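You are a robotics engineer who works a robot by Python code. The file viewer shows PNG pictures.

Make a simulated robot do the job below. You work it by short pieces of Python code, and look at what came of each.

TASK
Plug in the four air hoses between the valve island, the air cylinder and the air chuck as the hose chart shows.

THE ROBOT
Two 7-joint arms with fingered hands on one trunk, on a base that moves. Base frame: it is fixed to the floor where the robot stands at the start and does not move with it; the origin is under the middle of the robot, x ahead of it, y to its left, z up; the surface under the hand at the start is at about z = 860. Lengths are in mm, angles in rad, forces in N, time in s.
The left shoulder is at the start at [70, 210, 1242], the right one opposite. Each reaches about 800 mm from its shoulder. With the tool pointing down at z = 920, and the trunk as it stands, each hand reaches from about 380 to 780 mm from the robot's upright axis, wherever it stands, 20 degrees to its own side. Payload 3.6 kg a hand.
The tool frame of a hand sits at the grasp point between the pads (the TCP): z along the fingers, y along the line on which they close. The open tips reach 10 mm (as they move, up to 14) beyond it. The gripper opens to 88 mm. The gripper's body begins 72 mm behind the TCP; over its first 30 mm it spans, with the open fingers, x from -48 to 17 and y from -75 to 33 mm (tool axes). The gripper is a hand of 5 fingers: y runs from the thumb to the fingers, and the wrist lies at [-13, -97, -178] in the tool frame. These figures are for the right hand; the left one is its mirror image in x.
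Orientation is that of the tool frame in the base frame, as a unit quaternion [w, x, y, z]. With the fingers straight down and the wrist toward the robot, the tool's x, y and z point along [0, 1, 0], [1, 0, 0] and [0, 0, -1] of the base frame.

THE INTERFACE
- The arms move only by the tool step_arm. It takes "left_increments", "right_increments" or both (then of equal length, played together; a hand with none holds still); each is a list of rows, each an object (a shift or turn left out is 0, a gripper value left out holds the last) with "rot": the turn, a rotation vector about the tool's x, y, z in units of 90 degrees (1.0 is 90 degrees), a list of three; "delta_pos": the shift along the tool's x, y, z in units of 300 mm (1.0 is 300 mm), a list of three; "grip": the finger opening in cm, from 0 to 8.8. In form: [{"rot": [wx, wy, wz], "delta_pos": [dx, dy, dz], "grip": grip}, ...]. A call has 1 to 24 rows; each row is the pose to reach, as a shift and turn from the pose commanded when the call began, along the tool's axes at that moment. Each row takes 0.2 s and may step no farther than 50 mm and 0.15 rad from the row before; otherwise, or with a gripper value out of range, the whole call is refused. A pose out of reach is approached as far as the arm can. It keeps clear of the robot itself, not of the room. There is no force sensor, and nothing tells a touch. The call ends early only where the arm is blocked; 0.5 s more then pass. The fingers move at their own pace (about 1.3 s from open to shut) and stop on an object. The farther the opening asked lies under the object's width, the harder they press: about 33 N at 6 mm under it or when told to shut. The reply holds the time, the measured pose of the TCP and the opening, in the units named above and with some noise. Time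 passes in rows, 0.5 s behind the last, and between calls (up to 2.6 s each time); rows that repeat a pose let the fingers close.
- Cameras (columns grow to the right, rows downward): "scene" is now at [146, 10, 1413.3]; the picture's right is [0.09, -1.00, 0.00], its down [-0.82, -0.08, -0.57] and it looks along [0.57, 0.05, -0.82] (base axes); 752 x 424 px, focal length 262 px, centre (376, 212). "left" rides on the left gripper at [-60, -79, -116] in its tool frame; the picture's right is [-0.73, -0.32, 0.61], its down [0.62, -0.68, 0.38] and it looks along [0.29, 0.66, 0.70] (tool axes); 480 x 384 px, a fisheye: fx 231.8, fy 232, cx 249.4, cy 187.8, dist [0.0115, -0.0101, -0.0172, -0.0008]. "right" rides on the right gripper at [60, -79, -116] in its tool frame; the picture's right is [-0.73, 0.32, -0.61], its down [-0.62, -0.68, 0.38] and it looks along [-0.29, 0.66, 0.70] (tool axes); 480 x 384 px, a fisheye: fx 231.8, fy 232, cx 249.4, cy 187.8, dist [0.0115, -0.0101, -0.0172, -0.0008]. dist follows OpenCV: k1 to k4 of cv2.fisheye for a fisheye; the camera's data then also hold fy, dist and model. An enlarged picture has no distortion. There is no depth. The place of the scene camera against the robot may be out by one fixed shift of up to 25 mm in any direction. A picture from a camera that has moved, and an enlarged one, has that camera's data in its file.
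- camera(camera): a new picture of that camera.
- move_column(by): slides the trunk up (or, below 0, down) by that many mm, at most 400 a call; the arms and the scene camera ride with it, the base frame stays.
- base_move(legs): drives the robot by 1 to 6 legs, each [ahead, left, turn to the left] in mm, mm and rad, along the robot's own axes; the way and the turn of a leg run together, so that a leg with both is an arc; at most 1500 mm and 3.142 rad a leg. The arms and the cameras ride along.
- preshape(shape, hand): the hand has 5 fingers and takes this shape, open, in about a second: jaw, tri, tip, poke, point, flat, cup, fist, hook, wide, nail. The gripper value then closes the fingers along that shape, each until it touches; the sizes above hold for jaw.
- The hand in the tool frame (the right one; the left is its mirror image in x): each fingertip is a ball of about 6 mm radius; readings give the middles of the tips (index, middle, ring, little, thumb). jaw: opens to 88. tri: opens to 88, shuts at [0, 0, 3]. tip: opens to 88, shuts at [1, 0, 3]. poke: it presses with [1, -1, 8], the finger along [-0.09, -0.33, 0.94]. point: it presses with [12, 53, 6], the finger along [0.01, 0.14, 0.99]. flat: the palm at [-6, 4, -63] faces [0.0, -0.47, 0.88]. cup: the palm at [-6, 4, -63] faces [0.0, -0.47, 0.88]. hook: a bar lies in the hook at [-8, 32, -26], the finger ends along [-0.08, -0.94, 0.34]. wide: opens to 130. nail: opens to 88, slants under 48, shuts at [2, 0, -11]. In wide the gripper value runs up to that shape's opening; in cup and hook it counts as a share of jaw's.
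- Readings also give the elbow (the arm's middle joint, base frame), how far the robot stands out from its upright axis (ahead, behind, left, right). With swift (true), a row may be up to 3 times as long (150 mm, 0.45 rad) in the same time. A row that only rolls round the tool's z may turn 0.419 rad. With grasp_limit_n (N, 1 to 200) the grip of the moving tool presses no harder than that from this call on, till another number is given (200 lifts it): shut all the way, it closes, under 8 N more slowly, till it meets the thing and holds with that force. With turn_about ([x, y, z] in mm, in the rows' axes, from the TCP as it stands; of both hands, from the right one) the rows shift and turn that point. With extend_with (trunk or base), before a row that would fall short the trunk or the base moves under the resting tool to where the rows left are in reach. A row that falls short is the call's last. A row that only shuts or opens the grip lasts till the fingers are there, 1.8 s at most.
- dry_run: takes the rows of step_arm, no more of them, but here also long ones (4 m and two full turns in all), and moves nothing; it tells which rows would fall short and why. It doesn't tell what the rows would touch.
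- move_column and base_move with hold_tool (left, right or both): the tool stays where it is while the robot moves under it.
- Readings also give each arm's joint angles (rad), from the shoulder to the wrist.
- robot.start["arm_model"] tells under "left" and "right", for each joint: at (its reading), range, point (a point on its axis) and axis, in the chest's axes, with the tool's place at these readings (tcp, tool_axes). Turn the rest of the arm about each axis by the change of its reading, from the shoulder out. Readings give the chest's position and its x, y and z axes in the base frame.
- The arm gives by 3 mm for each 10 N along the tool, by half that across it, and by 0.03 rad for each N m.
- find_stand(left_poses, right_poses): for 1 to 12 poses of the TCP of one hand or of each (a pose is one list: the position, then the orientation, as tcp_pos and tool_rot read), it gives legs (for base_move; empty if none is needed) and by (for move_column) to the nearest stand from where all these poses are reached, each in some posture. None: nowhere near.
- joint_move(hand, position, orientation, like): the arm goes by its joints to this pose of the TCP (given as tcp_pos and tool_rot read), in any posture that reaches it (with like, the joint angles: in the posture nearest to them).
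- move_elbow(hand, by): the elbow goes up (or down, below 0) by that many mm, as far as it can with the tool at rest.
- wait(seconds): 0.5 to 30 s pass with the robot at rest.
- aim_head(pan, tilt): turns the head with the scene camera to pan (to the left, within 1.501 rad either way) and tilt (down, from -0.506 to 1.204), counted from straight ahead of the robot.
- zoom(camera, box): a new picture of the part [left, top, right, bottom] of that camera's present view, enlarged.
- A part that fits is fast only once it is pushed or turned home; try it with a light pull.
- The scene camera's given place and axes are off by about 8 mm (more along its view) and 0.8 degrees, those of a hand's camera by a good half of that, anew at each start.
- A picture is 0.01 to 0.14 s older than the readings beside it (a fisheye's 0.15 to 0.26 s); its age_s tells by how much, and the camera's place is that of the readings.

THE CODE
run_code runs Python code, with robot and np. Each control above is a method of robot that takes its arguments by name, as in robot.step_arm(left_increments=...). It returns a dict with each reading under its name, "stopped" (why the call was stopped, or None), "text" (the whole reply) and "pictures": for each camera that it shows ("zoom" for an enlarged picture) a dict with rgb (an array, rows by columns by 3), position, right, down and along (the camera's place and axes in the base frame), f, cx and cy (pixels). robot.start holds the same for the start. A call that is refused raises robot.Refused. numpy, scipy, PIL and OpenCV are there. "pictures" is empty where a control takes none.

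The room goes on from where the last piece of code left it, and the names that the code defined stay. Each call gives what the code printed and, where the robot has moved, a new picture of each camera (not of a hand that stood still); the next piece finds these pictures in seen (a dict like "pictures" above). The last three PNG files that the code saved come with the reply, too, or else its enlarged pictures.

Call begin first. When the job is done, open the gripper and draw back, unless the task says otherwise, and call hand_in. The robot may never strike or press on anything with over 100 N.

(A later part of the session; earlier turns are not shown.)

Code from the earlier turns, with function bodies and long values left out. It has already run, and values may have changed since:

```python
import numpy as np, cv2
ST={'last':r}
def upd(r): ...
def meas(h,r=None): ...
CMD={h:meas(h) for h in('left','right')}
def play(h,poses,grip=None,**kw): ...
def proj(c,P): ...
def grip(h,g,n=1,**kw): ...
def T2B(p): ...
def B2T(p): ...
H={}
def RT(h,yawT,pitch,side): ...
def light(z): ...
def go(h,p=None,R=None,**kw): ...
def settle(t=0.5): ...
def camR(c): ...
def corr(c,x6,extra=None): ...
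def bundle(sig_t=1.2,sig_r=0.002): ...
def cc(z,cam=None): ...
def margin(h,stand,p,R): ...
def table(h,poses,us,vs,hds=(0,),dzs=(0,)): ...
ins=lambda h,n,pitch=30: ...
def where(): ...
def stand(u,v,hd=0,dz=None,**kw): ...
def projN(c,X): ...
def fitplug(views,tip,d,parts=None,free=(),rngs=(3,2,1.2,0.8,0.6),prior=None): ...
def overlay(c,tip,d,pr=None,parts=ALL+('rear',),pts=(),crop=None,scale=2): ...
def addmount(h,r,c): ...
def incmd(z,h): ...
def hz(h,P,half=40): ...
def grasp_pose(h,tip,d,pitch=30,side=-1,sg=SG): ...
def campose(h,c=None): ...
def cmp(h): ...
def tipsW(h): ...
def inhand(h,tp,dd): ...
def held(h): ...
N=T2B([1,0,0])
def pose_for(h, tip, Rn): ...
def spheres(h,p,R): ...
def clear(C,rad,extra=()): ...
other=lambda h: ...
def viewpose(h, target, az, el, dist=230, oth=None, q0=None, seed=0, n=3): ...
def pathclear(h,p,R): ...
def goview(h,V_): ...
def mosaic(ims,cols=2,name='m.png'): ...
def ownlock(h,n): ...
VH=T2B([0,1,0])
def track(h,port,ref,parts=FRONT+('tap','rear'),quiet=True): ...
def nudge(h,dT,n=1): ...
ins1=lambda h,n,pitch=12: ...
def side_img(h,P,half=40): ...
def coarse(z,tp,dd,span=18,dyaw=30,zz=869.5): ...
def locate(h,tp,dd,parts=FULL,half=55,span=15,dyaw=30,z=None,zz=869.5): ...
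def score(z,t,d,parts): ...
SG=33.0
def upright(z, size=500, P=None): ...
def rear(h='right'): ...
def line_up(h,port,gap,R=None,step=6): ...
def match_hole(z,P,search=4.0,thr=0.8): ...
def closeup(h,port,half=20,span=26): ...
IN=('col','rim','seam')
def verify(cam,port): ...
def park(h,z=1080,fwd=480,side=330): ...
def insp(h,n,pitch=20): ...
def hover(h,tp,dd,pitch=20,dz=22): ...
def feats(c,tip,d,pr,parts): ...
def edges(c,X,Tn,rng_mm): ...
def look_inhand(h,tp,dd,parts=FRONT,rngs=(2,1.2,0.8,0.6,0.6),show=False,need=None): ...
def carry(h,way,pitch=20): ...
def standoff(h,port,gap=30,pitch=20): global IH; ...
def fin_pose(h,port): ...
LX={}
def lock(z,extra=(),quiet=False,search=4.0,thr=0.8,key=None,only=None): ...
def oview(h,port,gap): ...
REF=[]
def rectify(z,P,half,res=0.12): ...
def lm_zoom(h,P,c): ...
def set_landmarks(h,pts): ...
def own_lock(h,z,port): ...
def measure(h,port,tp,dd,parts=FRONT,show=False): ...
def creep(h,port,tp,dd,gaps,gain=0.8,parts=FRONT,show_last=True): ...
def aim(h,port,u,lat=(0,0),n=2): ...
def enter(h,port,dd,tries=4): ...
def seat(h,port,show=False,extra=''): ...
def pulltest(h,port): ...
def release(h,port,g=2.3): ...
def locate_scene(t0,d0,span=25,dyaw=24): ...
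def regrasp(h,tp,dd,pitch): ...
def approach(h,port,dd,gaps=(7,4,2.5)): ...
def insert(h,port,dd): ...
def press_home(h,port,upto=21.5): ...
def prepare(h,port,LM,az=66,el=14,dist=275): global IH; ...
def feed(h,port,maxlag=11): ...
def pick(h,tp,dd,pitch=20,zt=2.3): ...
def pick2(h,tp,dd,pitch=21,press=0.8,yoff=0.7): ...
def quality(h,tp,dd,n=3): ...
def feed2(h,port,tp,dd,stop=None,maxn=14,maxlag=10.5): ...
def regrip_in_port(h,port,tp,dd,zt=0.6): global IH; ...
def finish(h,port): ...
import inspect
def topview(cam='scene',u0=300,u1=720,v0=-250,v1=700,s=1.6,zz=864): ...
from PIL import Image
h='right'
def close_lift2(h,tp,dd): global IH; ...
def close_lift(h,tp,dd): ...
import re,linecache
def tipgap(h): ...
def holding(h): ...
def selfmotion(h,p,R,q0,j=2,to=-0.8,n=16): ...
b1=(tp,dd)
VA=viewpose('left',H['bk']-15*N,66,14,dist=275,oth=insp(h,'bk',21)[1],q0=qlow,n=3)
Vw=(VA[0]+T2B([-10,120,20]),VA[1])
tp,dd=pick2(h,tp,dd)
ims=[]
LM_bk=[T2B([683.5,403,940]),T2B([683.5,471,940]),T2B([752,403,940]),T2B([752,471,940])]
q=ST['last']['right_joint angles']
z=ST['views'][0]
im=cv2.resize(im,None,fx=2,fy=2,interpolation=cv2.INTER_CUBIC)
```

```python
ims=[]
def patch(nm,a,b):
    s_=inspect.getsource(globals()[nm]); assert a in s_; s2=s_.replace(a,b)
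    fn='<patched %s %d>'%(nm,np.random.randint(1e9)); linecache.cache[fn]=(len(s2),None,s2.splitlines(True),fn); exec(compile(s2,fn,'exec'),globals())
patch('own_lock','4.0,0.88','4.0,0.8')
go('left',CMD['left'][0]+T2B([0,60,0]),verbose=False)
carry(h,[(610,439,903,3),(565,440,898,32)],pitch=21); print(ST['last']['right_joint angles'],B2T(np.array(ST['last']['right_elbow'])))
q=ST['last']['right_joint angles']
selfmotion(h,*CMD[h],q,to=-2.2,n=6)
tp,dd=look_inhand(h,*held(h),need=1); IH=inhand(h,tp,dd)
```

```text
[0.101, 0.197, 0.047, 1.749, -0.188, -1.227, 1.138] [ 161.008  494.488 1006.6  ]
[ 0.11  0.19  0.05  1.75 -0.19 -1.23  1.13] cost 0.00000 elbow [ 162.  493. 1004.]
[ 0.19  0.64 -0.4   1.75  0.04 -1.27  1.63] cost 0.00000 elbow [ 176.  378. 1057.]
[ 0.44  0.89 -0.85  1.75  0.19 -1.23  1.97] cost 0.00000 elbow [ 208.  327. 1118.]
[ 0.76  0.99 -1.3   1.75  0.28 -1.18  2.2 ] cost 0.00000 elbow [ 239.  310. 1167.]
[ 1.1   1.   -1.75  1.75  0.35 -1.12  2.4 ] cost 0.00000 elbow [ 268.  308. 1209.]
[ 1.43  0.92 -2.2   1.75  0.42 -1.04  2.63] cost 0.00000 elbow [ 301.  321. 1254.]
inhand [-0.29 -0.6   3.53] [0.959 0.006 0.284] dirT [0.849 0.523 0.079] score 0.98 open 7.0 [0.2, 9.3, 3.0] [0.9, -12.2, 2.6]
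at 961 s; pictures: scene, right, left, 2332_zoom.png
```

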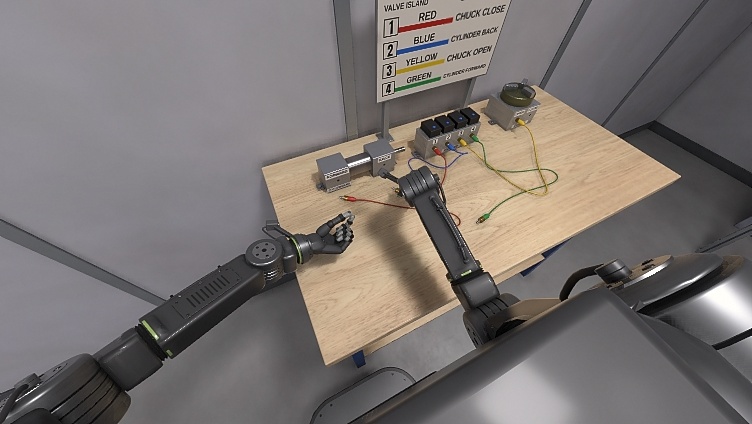

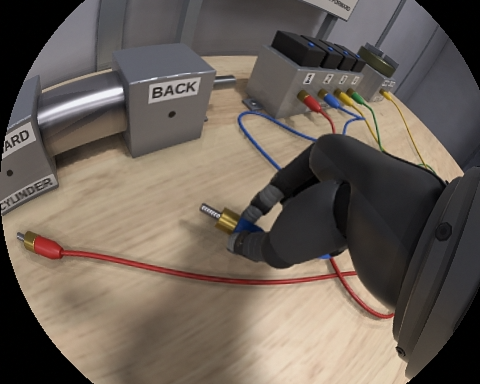

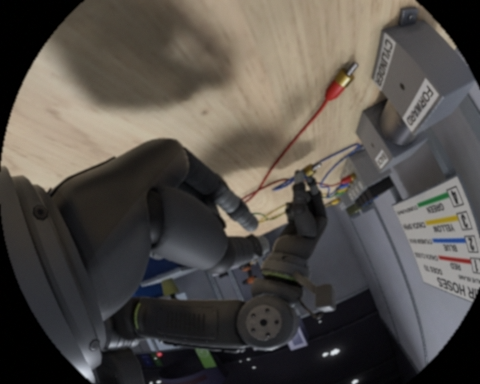

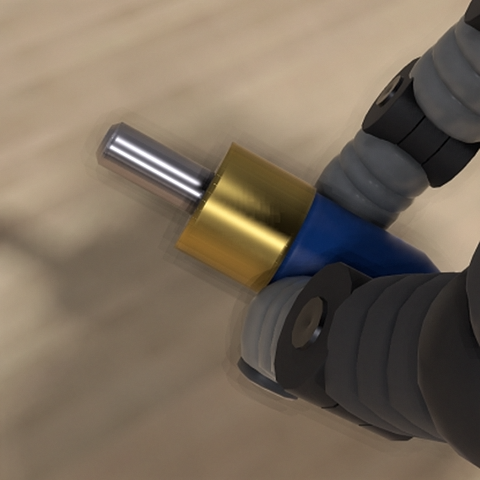

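```python
ims=[]
def setdown(h,g=2.4):
    global IH
    tp,dd=look_inhand(h,*held(h),need=1); IH=inhand(h,tp,dd)
    dz=(tp-SG*dd)[2]-870.2
    play(h,[(CMD[h][0]-[0,0,dz*k],CMD[h][1]) for k in(0.2,0.4,0.6,0.8,0.93,1.0)]); settle()
    tp,dd=look_inhand(h,*held(h)); print('down',B2T(tp-SG*dd))
    grip(h,g); settle(1)
    tp,dd=look_inhand(h,tp,dd,show=True); print('lies',B2T(tp),B2T(dd))
    go(h,CMD[h][0]+[0,0,16],step=5,verbose=False); return tp,dd
carry(h,[(585,440,888,32)],pitch=21)
b1=setdown(h)
go(h,CMD[h][0]+[0,0,25],verbose=False)
r=upd(robot.move_elbow(hand='right',by=60)); print(r['stopped'],r['right_joint angles'],B2T(np.array(r['right_elbow'])))
mosaic(ims,2)
```

```text
inhand [-0.5  -0.39  2.54] [0.95  0.02  0.312] dirT [0.858 0.512 0.049] score 0.89 open 6.9 [-0.3, 10.9, 3.7] [0.8, -10.9, 4.0]
inhand [-0.59 -0.55  2.35] [0.936 0.023 0.352] dirT [0.86  0.51  0.007] score 0.96 open 6.8 [-0.3, 10.9, 3.7] [0.8, -10.9, 4.0]
down [584.951 440.619 870.344]
inhand [-1.4  -1.72  2.06] [0.936 0.064 0.347] dirT [0.88  0.474 0.011] score 0.96 open 24.4 [0.8, 18.0, 3.8] [0.8, -19.1, 3.3]
lies [612.656 456.809 870.706] [0.88  0.474 0.011]
None [0.272, 0.658, -0.443, 1.721, 0.073, -1.292, 1.641] [ 193.561  377.522 1067.4  ]
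at 971 s; pictures: scene, right, m.png
```

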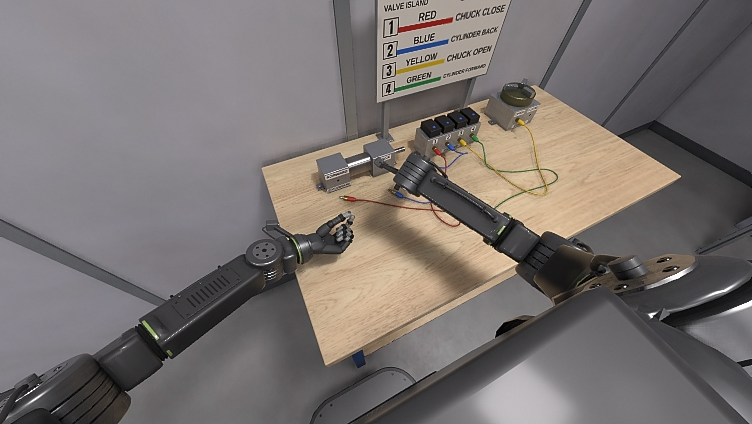

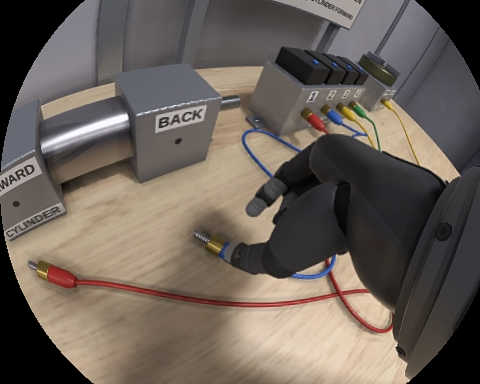

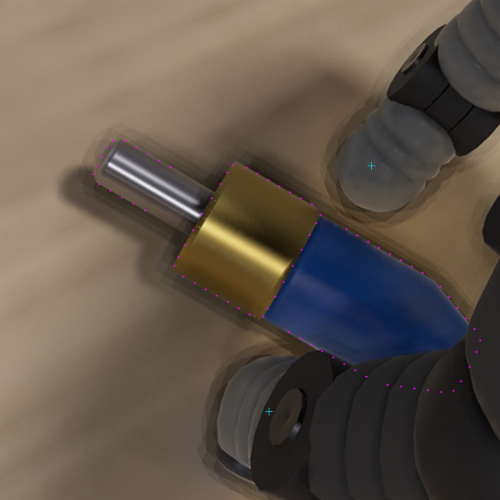

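```python
ims=[]
r=upd(robot.move_elbow(hand='right',by=165)); print(r['stopped'],r['right_joint angles'],B2T(np.array(r['right_elbow'])))
tp,dd=hover(h,*b1,pitch=21,dz=18)
tp,dd=pick2(h,tp,dd)
carry(h,[(605,439,900,5)],pitch=21); print(ST['last']['right_joint angles'])
standoff(h,'bk',30,21)
tp,dd=prepare(h,'bk',LM_bk)
ims=ims[-2:]+[cv2.resize(T_.astype('u1'),(300,300)) for _,T_ in REF]
mosaic(ims,2)
```

```text
None [1.218, 0.983, -1.845, 1.721, 0.415, -1.093, 2.402] [ 278.889  313.435 1225.5  ]
right at [676.8 276.6 890.5] err [ 0.977 -1.22  -0.161] rot err [ 0.001 -0.    -0.   ] open 24.4 q [1.199, 0.929, -1.874, 1.667, 0.408, -1.117, 2.492] t 973.9
inhand [-5.57  0.39 20.76] [0.933 0.012 0.359] dirT [ 0.886  0.464 -0.001] score 0.91 open 24.4 [0.8, 18.0, 3.8] [0.8, -19.1, 3.3]
inhand [-2.3   0.75  6.82] [0.935 0.001 0.354] dirT [0.886 0.463 0.005] score 0.96 open 24.4 [0.8, 18.0, 3.8] [0.8, -19.1, 3.3]
inhand [-0.41  0.18  2.56] [0.935 0.    0.354] dirT [0.886 0.463 0.005] score 0.96 open 24.4 [0.8, 18.0, 3.8] [0.8, -19.1, 3.3]
inhand [-0.28  1.39  2.67] [ 0.935 -0.014  0.355] dirT [0.879 0.476 0.003] score 0.96 open 12.4 [1.1, 12.4, 3.0] [-0.3, -8.6, 2.6]
inhand [-0.27  1.56  3.01] [ 0.94  -0.024  0.34 ] dirT [0.875 0.484 0.02 ] score 0.94 open 12.3 [1.1, 12.4, 3.0] [-0.3, -8.6, 2.6]
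inhand [1.12 1.1  3.4 ] [ 0.952 -0.056  0.301] dirT [0.857 0.512 0.06 ] score 0.96 open 12.3 [2.5, 11.1, 3.0] [1.9, -9.3, 2.3]
[1.183, 0.764, -1.766, 1.485, 0.593, -1.393, 2.66]
inhand [1.08 1.25 3.85] [ 0.956 -0.046  0.291] dirT [0.989 0.132 0.071] score 0.96 open 12.3 [2.5, 11.1, 3.0] [1.9, -9.3, 2.3]
right at [707.9 267.4 905.5] err [-1.396 -0.838 -0.853] rot err [ 0.001  0.001 -0.003] open 12.3 q [1.283, 0.648, -1.874, 1.325, 0.805, -1.424, 2.681] t 989.2
view cost 0.12 tcp [508.783 558.646 955.705] az 66 el 14 dist 300 clear 35 hand 50 q [ 0.47   0.    -0.888  1.112  1.765 -0.651  1.668] zT [ 0.147 -0.897  0.417] yT [ 0.016 -0.42  -0.908]
path [34.768 50.081]
left at [632.3 410.  954.6] err [-1.948 -0.699 -1.105] rot err [ 0.005 -0.001 -0.004] open 5.4 q [0.677, 0.112, -1.306, 1.127, 2.334, -0.415, 1.459] t 991.9
tip-hole [-30.65  -5.28  -2.54] dir [-0.167 -0.025] | cmd [-30.   0.   0.] | inhand [1.2 1.9 2.7] [0.121 0.31 ] sc [0.66 0.77] ['hole 0.91'] [('bk', 0.99)] open 11.1
right at [725.4 262.6 907.3] err [ 0.887 -1.022 -0.698] rot err [-0.004 -0.001 -0.002] open 11.1 q [1.358, 0.66, -1.998, 1.346, 0.778, -1.272, 2.625] t 994.4
tip-hole [-15.15   4.23  -0.6 ] dir [ 0.148 -0.02 ] | cmd [-14.   0.   0.] | inhand [-0.1  2.1  3. ] [-0.025  0.334] sc [1.   0.85] ['hole 0.90'] [('bk', 0.99)] open 10.9
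right at [725.6 262.7 906.5] err [-0.001 -1.509 -1.414] rot err [-0.001 -0.003 -0.002] open 10.9 q [1.332, 0.613, -1.958, 1.279, 0.819, -1.353, 2.709] t 996.5
tip-hole [-13.28   0.42  -0.08] dir [0.002 0.005] | cmd [-14.  -0.   0.] | inhand [-0.3  2.1  3.2] [-0.028  0.329] sc [1.   0.81] ['hole 0.83'] [('bk', 0.99)] open 10.9
tip-hole [-13.29   0.4   -0.12] dir [0.001 0.004] | cmd [-14.  -0.   0.] | inhand [-0.3  2.1  3.2] [-0.027  0.33 ] sc [1.   0.75] ['hole 0.84'] [('bk', 0.99)] open 10.9
landmarks [array([683., 403., 940.]), array([683., 471., 940.]), array([752., 403., 940.]), array([752., 471., 940.])]
at 997 s; pictures: scene, right, left, m.png
```

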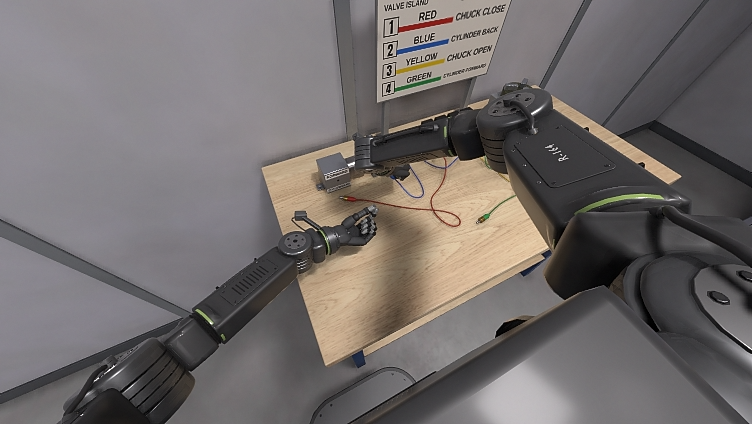

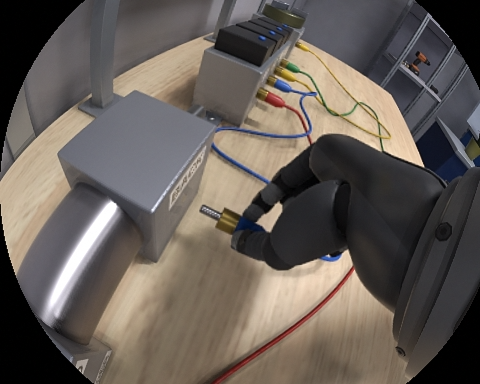

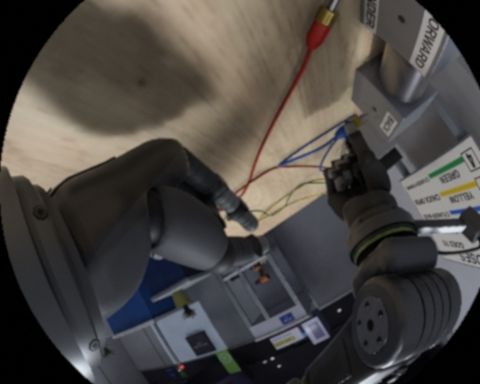

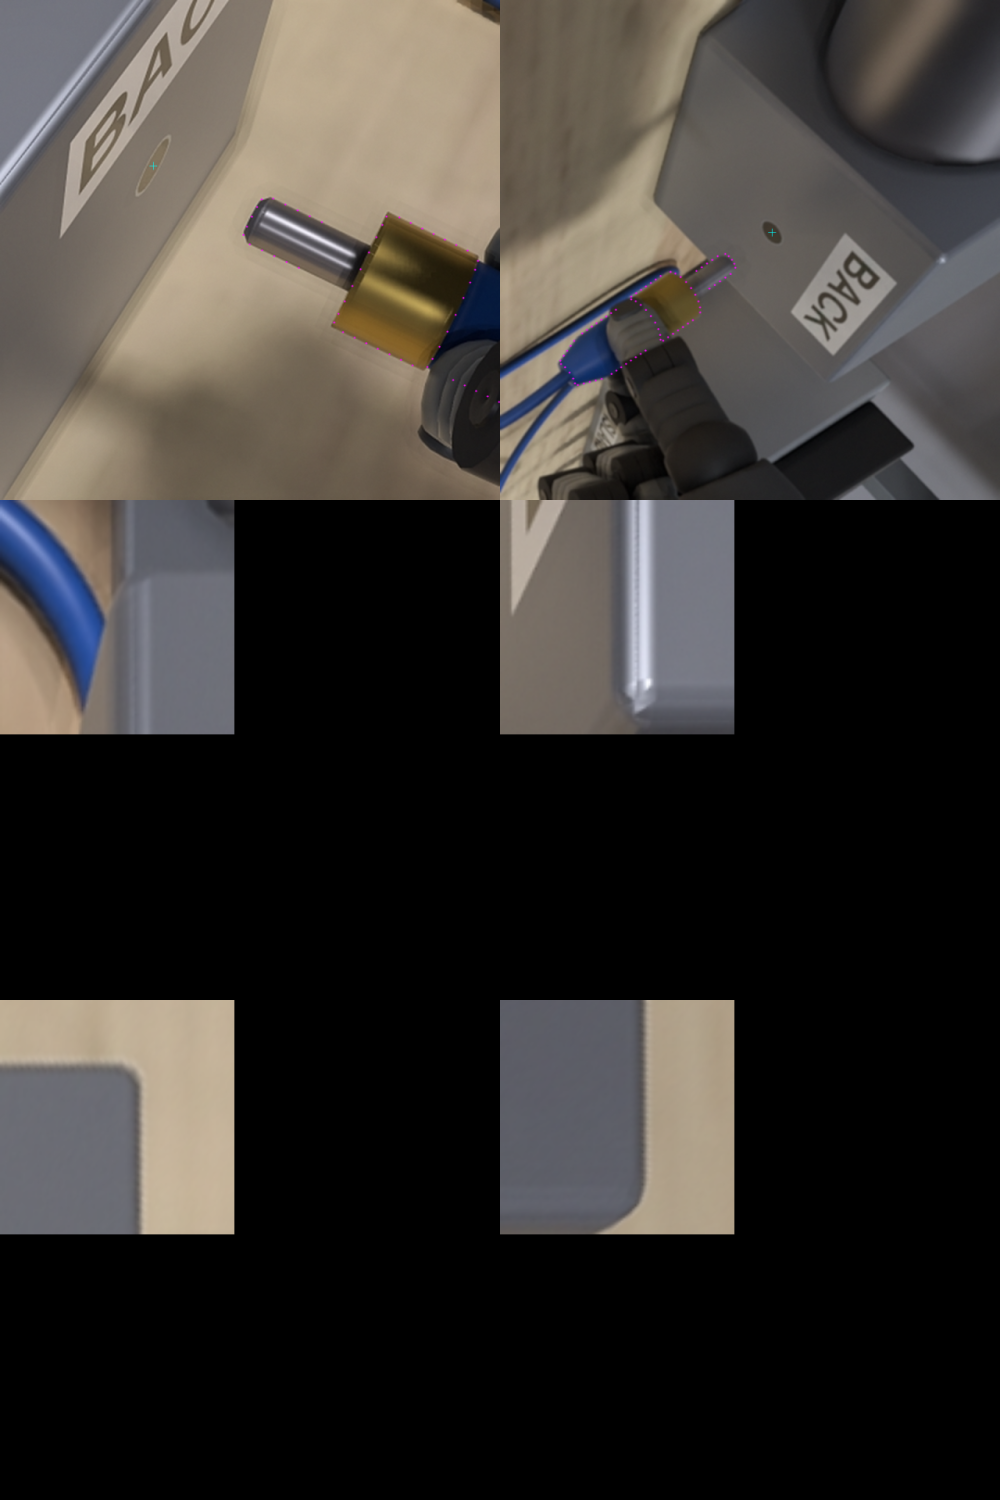

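```python
ims=[]
del REF[0]
port='bk'
try:
    tp,dd=approach(h,port,dd); tp,dd=enter(h,port,dd); tp,dd=feed2(h,port,tp,dd)
    finish(h,port)
except Exception as ex:
    print('EX',repr(ex))
ims.extend(closeup(h,port)); mosaic(ims,2)
```

```text
tip-hole [-7.18 -0.18  0.06] dir [0.    0.003] | cmd [-7.7 -0.4  0.1] | inhand [-0.2  2.1  3.2] [-0.026  0.331] sc [1.  0.7] ['hole 0.83', '0.87', '0.99', '1.00', 'res 0.3'] [('bk', 0.99)] open 10.9
tip-hole [-4.94  0.13 -0.54] dir [0.001 0.002] | cmd [-4.6 -0.3  0.1] | inhand [-0.2  2.2  3.2] [-0.026  0.332] sc [1.   0.64] ['0.85', '0.99', '1.00', 'res 0.5'] [] open 10.9
tip-hole [-2.43  0.45 -0.12] dir [0.    0.001] | cmd [-2.8 -0.4  0.3] | inhand [-0.2  2.   2.9] [-0.025  0.334] sc [1.   0.66] ['0.99', '1.00', 'res 0.4'] [] open 10.9
tip-hole [2.57 0.3  0.27] dir [0.011 0.018] | cmd [ 1.9 -0.5  0.3] | inhand [0.2 1.9 2.9] [-0.036  0.317] sc [0.98 0.69] ['0.99', '0.99', 'res 0.0'] [] open 11.0
entered
tip-hole [ 3.65 -0.05 -0.47] dir [0.013 0.008] | cmd [ 3.8 -0.5  0.7] | inhand [-0.3  2.1  2.8] [-0.039  0.327] sc [1.   0.63] ['0.99', '0.99', 'res 0.2'] [] open 11.0
tip-hole [ 4.98 -0.19 -0.53] dir [-0.001  0.01 ] | cmd [ 5.7 -0.5  0.7] | inhand [-0.8  2.4  3. ] [-0.025  0.323] sc [1.   0.66] ['0.99', '0.99', 'res 0.3'] [] open 11.0
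tip-hole [ 7.63 -0.05 -0.55] dir [-0.009 -0.004] | cmd [ 7.6 -0.5  0.7] | inhand [-0.5  2.4  3.1] [-0.016  0.337] sc [0.97 0.68] ['0.99', '0.99', 'res 0.0'] [] open 11.0
tip-hole [ 8.   -0.09 -0.41] dir [0.011 0.004] | cmd [ 9.5 -0.5  0.7] | inhand [-1.1  2.3  2.9] [-0.038  0.329] sc [1.   0.71] ['0.99', '1.00', 'res 0.1'] [] open 11.0
tip-hole [ 8.36  0.23 -0.5 ] dir [ 0.042 -0.016] | cmd [11.4 -0.5  0.7] | inhand [-1.7  3.2  3.2] [-0.069  0.345] sc [0.72 0.74] ['0.99', '0.99', 'res 0.4'] [] open 10.9
tip-hole [ 9.24 -0.22 -0.44] dir [ 0.018 -0.024] | cmd [13.3  0.5  0.4] | inhand [-2.   2.4  2.5] [-0.046  0.354] sc [0.94 0.61] ['0.98', '0.99', 'res 0.4'] [] open 10.9
tip-hole [9.51 0.54 0.19] dir [0.009 0.017] | cmd [15.2  0.9 -0.2] | inhand [-2.8  4.3  6.2] [-0.036  0.311] sc [0.44 0.79] ['hole 0.84', '0.97', '0.99', 'res 4.6'] [] open 10.8
tip-hole [8.14 1.68 0.78] dir [-0.029  0.015] | cmd [15.2  0.9 -0.2] | inhand [-3.8  3.3  4.9] [0.001 0.315] sc [0.72 0.68] ['hole 0.85', '0.97', '0.99', 'res 9.3'] [] open 10.8
tip-hole [8.55 1.47 0.8 ] dir [-0.026  0.042] | cmd [16.5  0.2  0.1] | inhand [-6.6 -0.4  6.5] [0.02  0.284] sc [0.31 0.68] ['hole 0.84', '0.97', '0.99', 'res 9.3'] [] open 11.5
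tip-hole [10.55 -1.16 -0.12] dir [0.024 0.049] | cmd [16.5  0.2  0.1] | inhand [-5.2  4.1  6.6] [-0.034  0.277] sc [0.5  0.74] ['0.97', '0.99', 'res 2.2'] [] open 11.5
tip-hole [10.05 -0.91  0.14] dir [0.007 0.048] | cmd [17.8  0.7  1.2] | inhand [-7.1  3.5  6.1] [-0.019  0.279] sc [0.69 0.71] ['0.96', '0.99', 'res 1.5'] [] open 11.0
tip-hole [10.04 -0.63  0.2 ] dir [0.013 0.049] | cmd [17.8  0.7  1.2] | inhand [-7.1  3.5  6.1] [-0.027  0.278] sc [0.62 0.74] ['0.96', '0.99', 'res 1.0'] [] open 11.0
tip-hole [10.11 -0.2   0.6 ] dir [0.026 0.057] | cmd [19.1  0.7  2.3] | inhand [-9.6  4.1  6.7] [-0.042  0.271] sc [0.53 0.61] ['0.96', '0.98', 'res 0.8'] [] open 10.9
tip-hole [10.1  -0.4   0.19] dir [0.02  0.049] | cmd [19.1  0.7  2.3] | inhand [-9.7  4.2  6.7] [-0.038  0.279] sc [0.5  0.61] ['0.96', '0.98', 'res 0.8'] [] open 10.9
tip-hole [ 9.89 -0.17  0.35] dir [0.022 0.052] | cmd [19.5  1.3  3.5] | inhand [-11.3   4.5   6.9] [-0.038  0.277] sc [0.44 0.61] ['0.95', '0.98', 'res 0.8'] [] open 10.6
tip-hole [ 9.92 -0.13  0.33] dir [0.021 0.05 ] | cmd [19.5  1.3  3.5] | inhand [-11.4   4.4   6.8] [-0.038  0.279] sc [0.47 0.58] ['0.95', '0.98', 'res 0.6'] [] open 10.6
EX AssertionError()
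at 1016 s; pictures: scene, right, m.png
```

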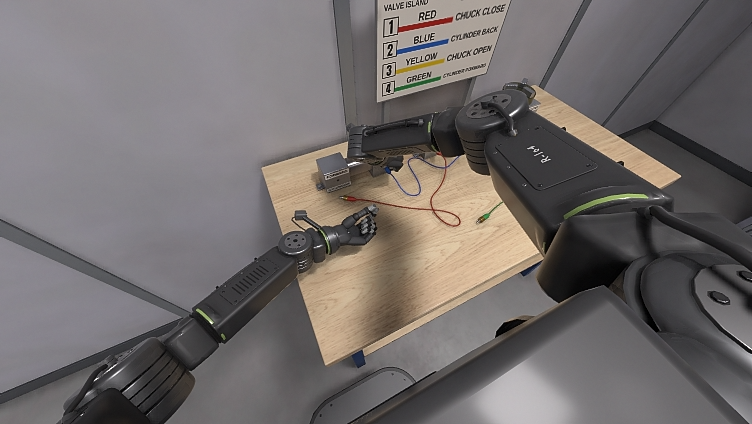

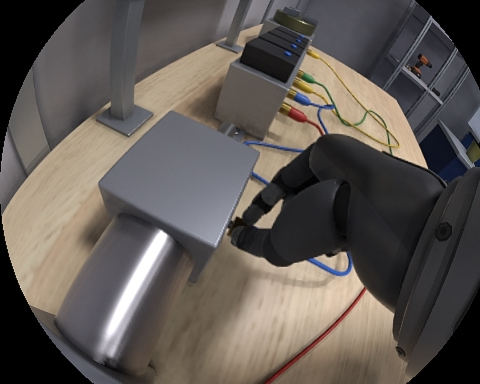

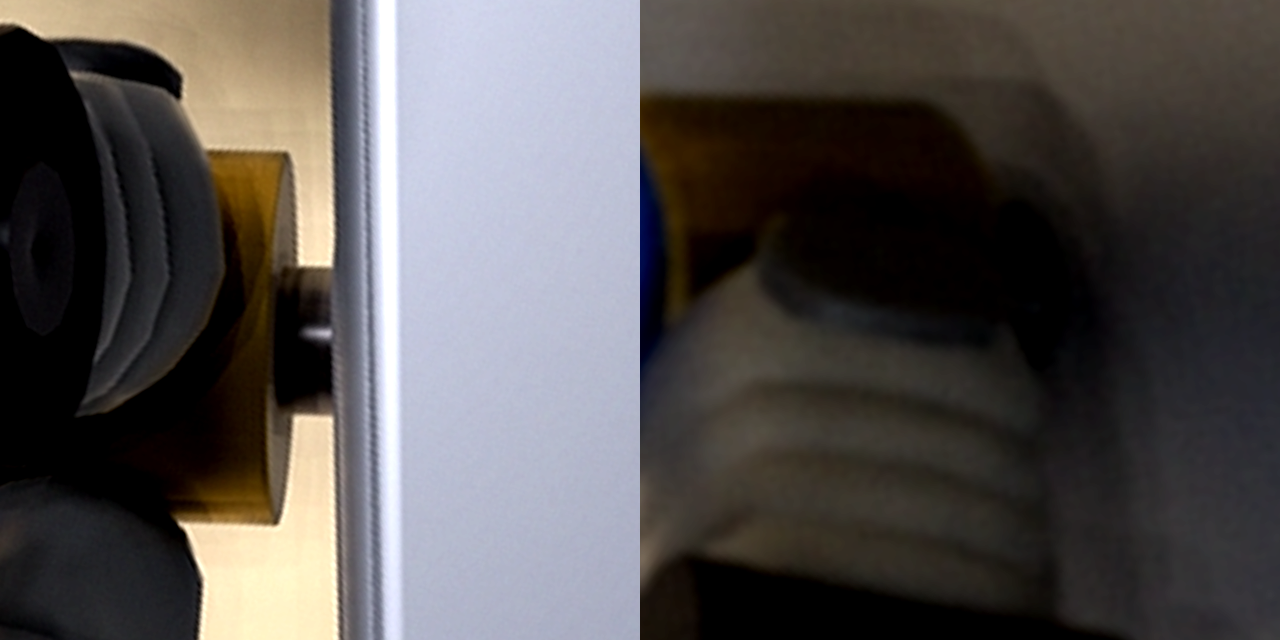

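```python
ims=[]
patch('own_lock',"if port not in DONE else None","if (port not in DONE and not ST.get('nohole')) else None")
patch('measure',"    gap=(H[port]-tp)@N\n","    gap=(H[port]-tp)@N; ST['nohole']=gap<6\n")
nudge(h,[-2.5,-1,-2.8],3); settle()
grip(h,2.0); settle()
c=B2T(held(h)[0]-H[port]); print(c)
nudge(h,np.array([9.6,-0.5,0.7])-c,3); settle()
tp,dd=measure(h,port,H[port]+9.5*N,N,IN,show=True)
ims.extend(closeup(h,port)); mosaic(ims,2)
```

```text
[16.975  0.316  0.736]
tip-hole [ 9.55 -0.25  0.8 ] dir [-0.001  0.05 ] | cmd [ 9.6 -0.5  0.7] | inhand [-1.7  1.9  6.2] [-0.018  0.277] sc [0.72 0.61] ['0.98', '0.99', 'res 0.2'] [] open 20.4
at 1021 s; pictures: scene, right, m.png
```

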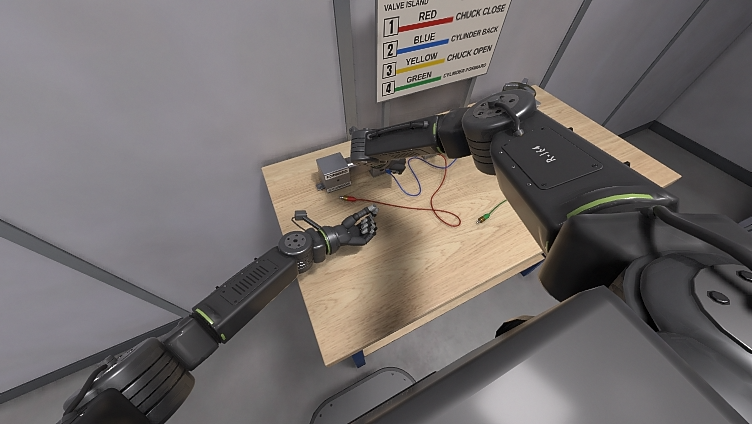

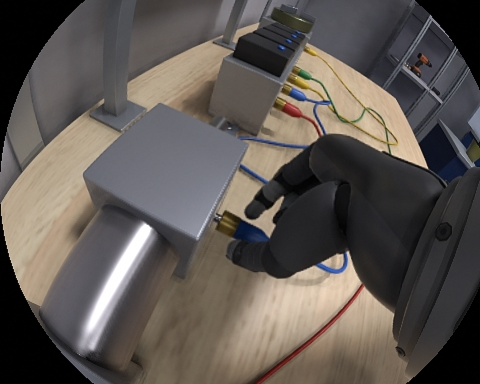

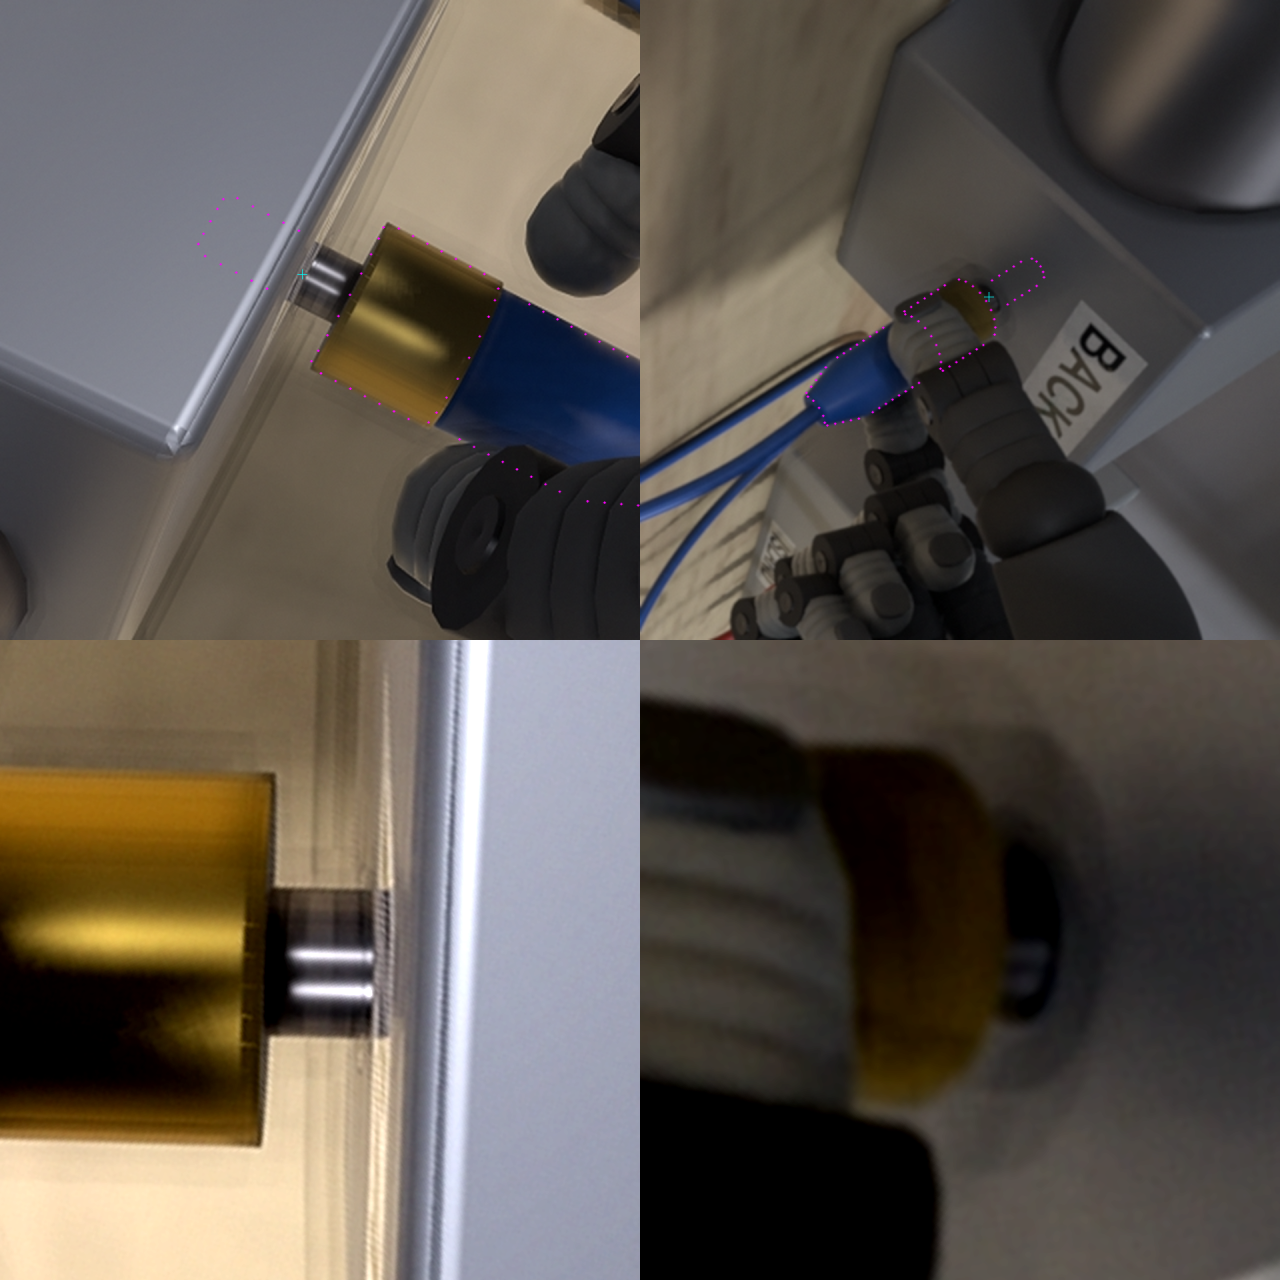

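```python
ims=[]
print(meas(h)[0]-CMD[h][0], ST['last']['right_joint angles'])
tp,dd=regrip_in_port(h,port,tp,dd)
print(ST['last']['right_fingertips'])
ims.extend(closeup(h,port)); mosaic(ims,3)
```

```text
[ 0.504 -1.017 -1.214] [1.33, 0.545, -1.957, 1.133, 0.859, -1.306, 2.639]
tip-hole [ 9.63 -0.22  1.03] dir [0.001 0.057] | cmd [ 9.6 -0.5  0.7] | inhand [-1.6  1.7  6.1] [-0.02  0.27] sc [0.78 0.61] ['0.98', '0.99', 'res 0.1'] [] open 20.4
inhand [-1.92 -0.33  5.11] [ 0.951 -0.019  0.307] dirT [ 1.    -0.007  0.029] score 0.97 open 20.4 [0.1, 15.9, 3.1] [-0.3, -16.0, 2.1]
inhand [-0.14  0.27  0.26] [ 0.95  -0.015  0.312] dirT [ 1.    -0.011  0.024] score 1.00 open 20.4 [0.1, 15.9, 3.1] [-0.3, -16.0, 2.1]
inhand [ 0.36 -0.19 -0.22] [0.945 0.009 0.328] dirT [ 0.999 -0.035  0.007] score 1.00 open 8.0 [0.7, 9.7, 4.1] [1.0, -9.4, 2.1]
tip-hole [ 9.51 -0.63  0.28] dir [-0.031  0.017] | cmd [ 9.3 -0.2 -4.2] | inhand [0.5 2.  0.7] [0.013 0.308] sc [1.   0.68] ['0.99', '0.99', 'res 0.2'] [] open 8.0
[[0.7, 9.7, 4.1], [-7.7, -2.6, -49.0], [-21.2, -3.8, -55.6], [-30.5, -4.8, -59.1], [1.0, -9.4, 2.1]]
at 1028 s; pictures: scene, right, m.png
```

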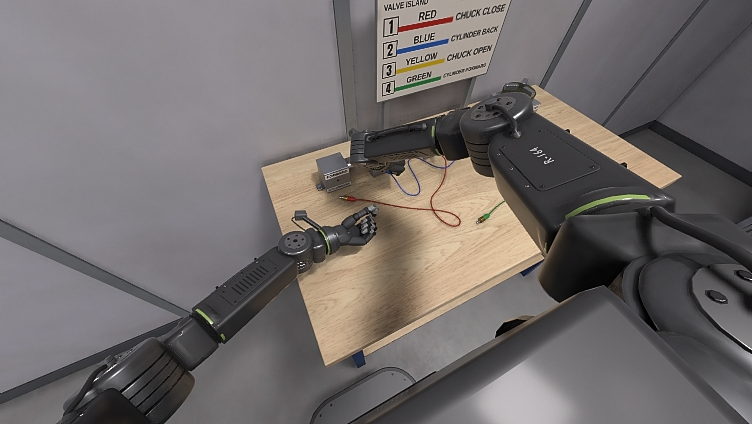

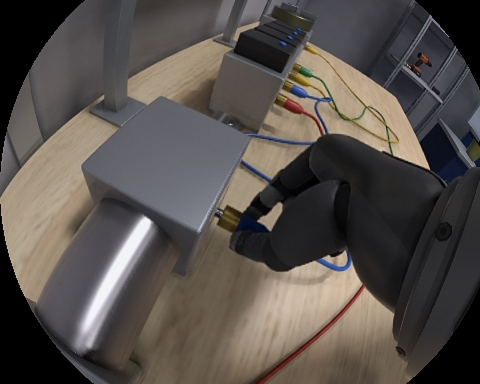

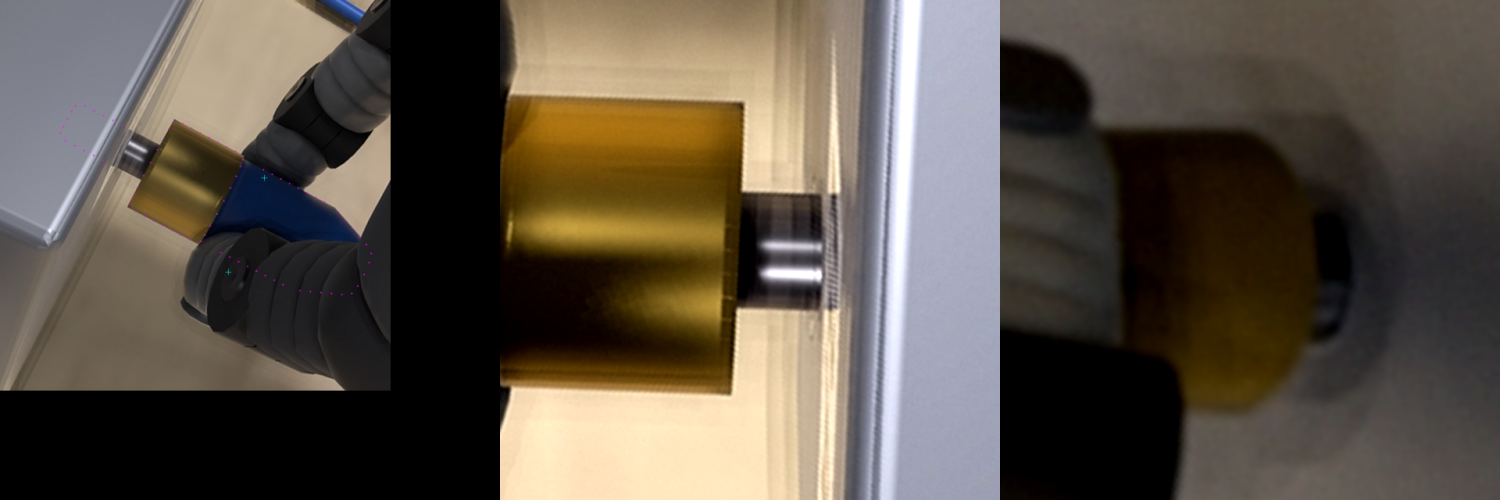

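```python
ims=[]
try:
    tp,dd=feed2(h,port,tp,dd,maxlag=9)
    finish(h,port)
except Exception as ex:
    print('EX',repr(ex))
ims.extend(closeup(h,port)); mosaic(ims,2)
```

```text
tip-hole [ 9.61 -0.55  0.3 ] dir [-0.024  0.006] | cmd [11.4 -1.3  0.6] | inhand [-0.1  1.8  0.5] [0.006 0.317] sc [1.   0.68] ['0.99', '0.99', 'res 0.3'] [] open 7.9
tip-hole [9.78 1.32 3.53] dir [0.024 0.095] | cmd [13.3 -1.9  0.6] | inhand [-0.1  1.6  0.3] [-0.045  0.231] sc [0.94 0.47] ['0.99', '0.99', 'res 0.1'] [] open 7.9
tip-hole [9.81 0.99 3.25] dir [0.016 0.087] | cmd [13.3 -1.9  0.6] | inhand [-0.1  1.5  0.2] [-0.037  0.239] sc [0.94 0.45] ['0.99', '0.99', 'res 0.1'] [] open 7.9
tip-hole [ 9.33 -0.34  0.19] dir [0.019 0.017] | cmd [13.7 -1.3  2.2] | inhand [-1.4  3.1  1.8] [-0.038  0.305] sc [0.97 0.24] ['0.99', '0.99', 'res 0.1'] [] open 7.5
tip-hole [10.86 -0.26 -0.53] dir [ 0.023 -0.015] | cmd [13.7 -1.3  2.2] | inhand [0.1 3.1 1.8] [-0.042  0.336] sc [0.44 0.71] ['0.99', '0.99', 'res 0.1'] [] open 7.5
tip-hole [10.04  0.97  3.55] dir [0.003 0.064] | cmd [15.6 -0.9  2.6] | inhand [-0.9  1.9  0. ] [-0.025  0.26 ] sc [0.94 0.42] ['0.98', '0.99', 'res 0.1'] [] open 7.3
tip-hole [10.04  0.95  3.55] dir [0.001 0.063] | cmd [15.6 -0.9  2.6] | inhand [-0.9  1.9  0. ] [-0.024  0.26 ] sc [0.94 0.42] ['0.98', '0.99', 'res 0.0'] [] open 7.3
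tip-hole [10.19  1.05  3.24] dir [0.014 0.052] | cmd [16.  -0.9  4. ] | inhand [-0.6  2.   0.4] [-0.035  0.271] sc [0.97 0.45] ['0.98', '0.99', 'res 0.2'] [] open 7.2
tip-hole [10.05  0.56  2.31] dir [0.06 0.13] | cmd [16.  -0.9  4. ] | inhand [-1.5  4.1  3.9] [-0.082  0.194] sc [0.75 0.26] ['0.98', '0.99', 'res 0.1'] [] open 7.2
tip-hole [10.04  0.81  3.28] dir [0.004 0.041] | cmd [16.4 -0.9  5.2] | inhand [-1.   1.9  0.7] [-0.025  0.28 ] sc [0.91 0.39] ['0.98', '0.99', 'res 0.2'] [] open 7.8
tip-hole [10.16  0.56  2.16] dir [0.065 0.116] | cmd [16.4 -0.9  5.2] | inhand [-1.7  4.3  4.2] [-0.088  0.207] sc [0.75 0.21] ['0.98', '0.99', 'res 0.0'] [] open 7.8
tip-hole [10.22  0.88  3.27] dir [0.007 0.035] | cmd [17.7 -0.9  6.1] | inhand [-1.3  1.4  0.2] [-0.028  0.286] sc [0.88 0.42] ['0.98', '0.99', 'res 0.3'] [] open 8.1
tip-hole [10.95 -0.09 -0.47] dir [ 0.024 -0.039] | cmd [17.7 -0.9  6.1] | inhand [-1.   2.9  1.7] [-0.043  0.356] sc [0.47 0.66] ['0.97', '0.99', 'res 0.0'] [] open 8.1
tip-hole [10.34  0.88  2.74] dir [0.019 0.015] | cmd [19.  -0.9  6.8] | inhand [-2.9  1.3  0.4] [-0.039  0.305] sc [0.91 0.42] ['0.97', '0.99', 'res 0.3'] [] open 8.1
tip-hole [11.39  0.38 -0.61] dir [ 0.057 -0.046] | cmd [19.  -0.9  6.8] | inhand [-2.2  3.1  2. ] [-0.076  0.362] sc [0.44 0.63] ['0.97', '0.99', 'res 0.0'] [] open 8.1
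tip-hole [10.61  1.18  4.11] dir [0.025 0.051] | cmd [20.3 -0.5  7.2] | inhand [-5.4  1.1  0.9] [-0.047  0.269] sc [0.91 0.45] ['0.96', '0.99', 'res 0.2'] [] open 6.9
tip-hole [10.4   1.11  4.15] dir [0.017 0.049] | cmd [20.3 -0.5  7.2] | inhand [-5.5  1.2  1. ] [-0.039  0.271] sc [0.91 0.37] ['0.96', '0.99', 'res 0.1'] [] open 6.9
EX RuntimeError('stalled')
at 1039 s; pictures: scene, right, m.png
```

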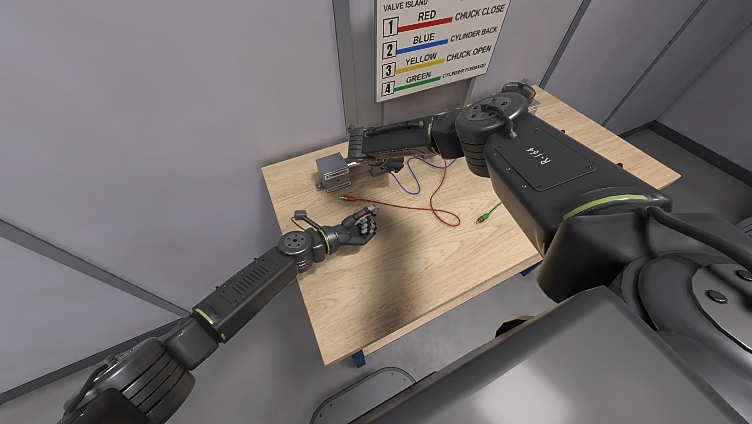

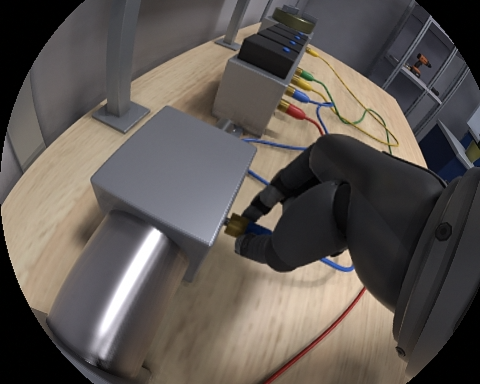

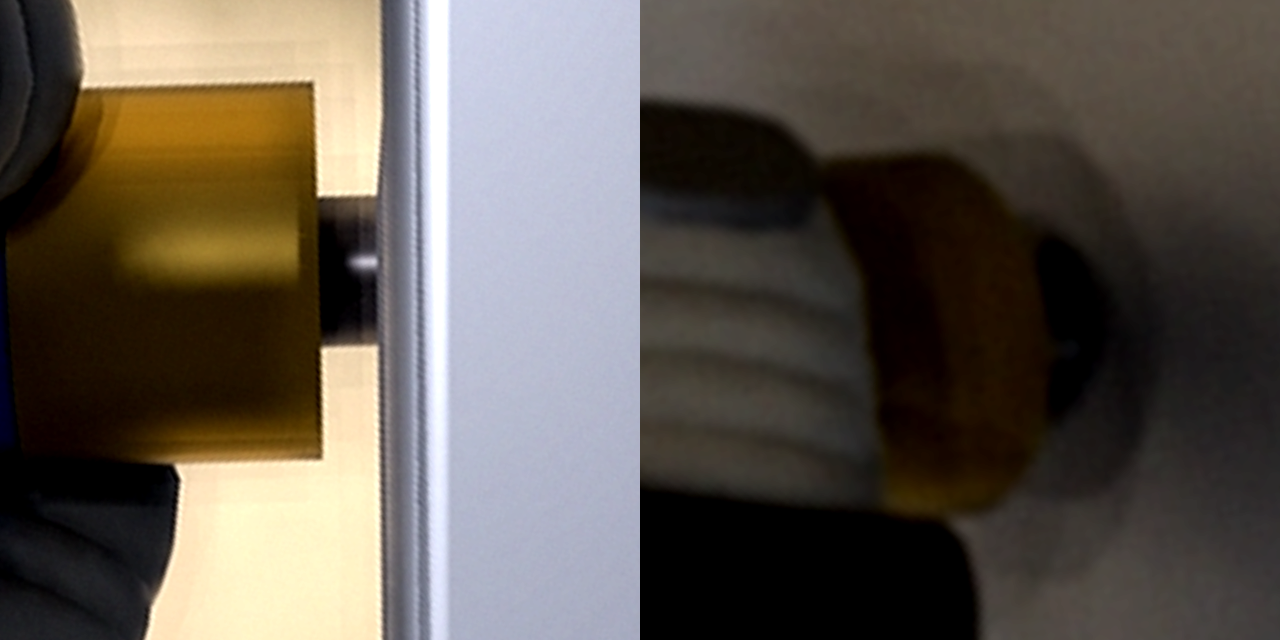

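```python
ims=[]
nudge(h,[-4,-0.3,-5],4); settle()
grip(h,2.0); settle()
c=B2T(held(h)[0]-H[port]); print(c)
nudge(h,np.array([9.6,-1.0,1.2])-c,3); settle()
t_,d_=look_inhand(h,H[port]+9.6*N,N,parts=IN,show=True)
ims.extend(closeup(h,port)); mosaic(ims,3)
```

```text
        assert holding(h),'opening'
        if u>12.3 and prev>12.3 and u-prev<0.5 and ST['lag']>5: return u
        if u<12.3: assert ST['sc']>0.4 and np.abs(ST['dyaw']).max()<0.13,'check'
        assert ST['lag']<maxlag,'stalled'; prev=u
    raise RuntimeError('too many steps')

[16.307 -0.78   2.18 ]
inhand [-0.37  0.77  2.1 ] [0.946 0.005 0.325] dirT [ 0.999 -0.031  0.01 ] score 1.00 open 22.0 [-0.5, 15.9, 3.0] [-0.7, -17.1, 1.3]
at 1044 s; pictures: scene, right, m.png
```

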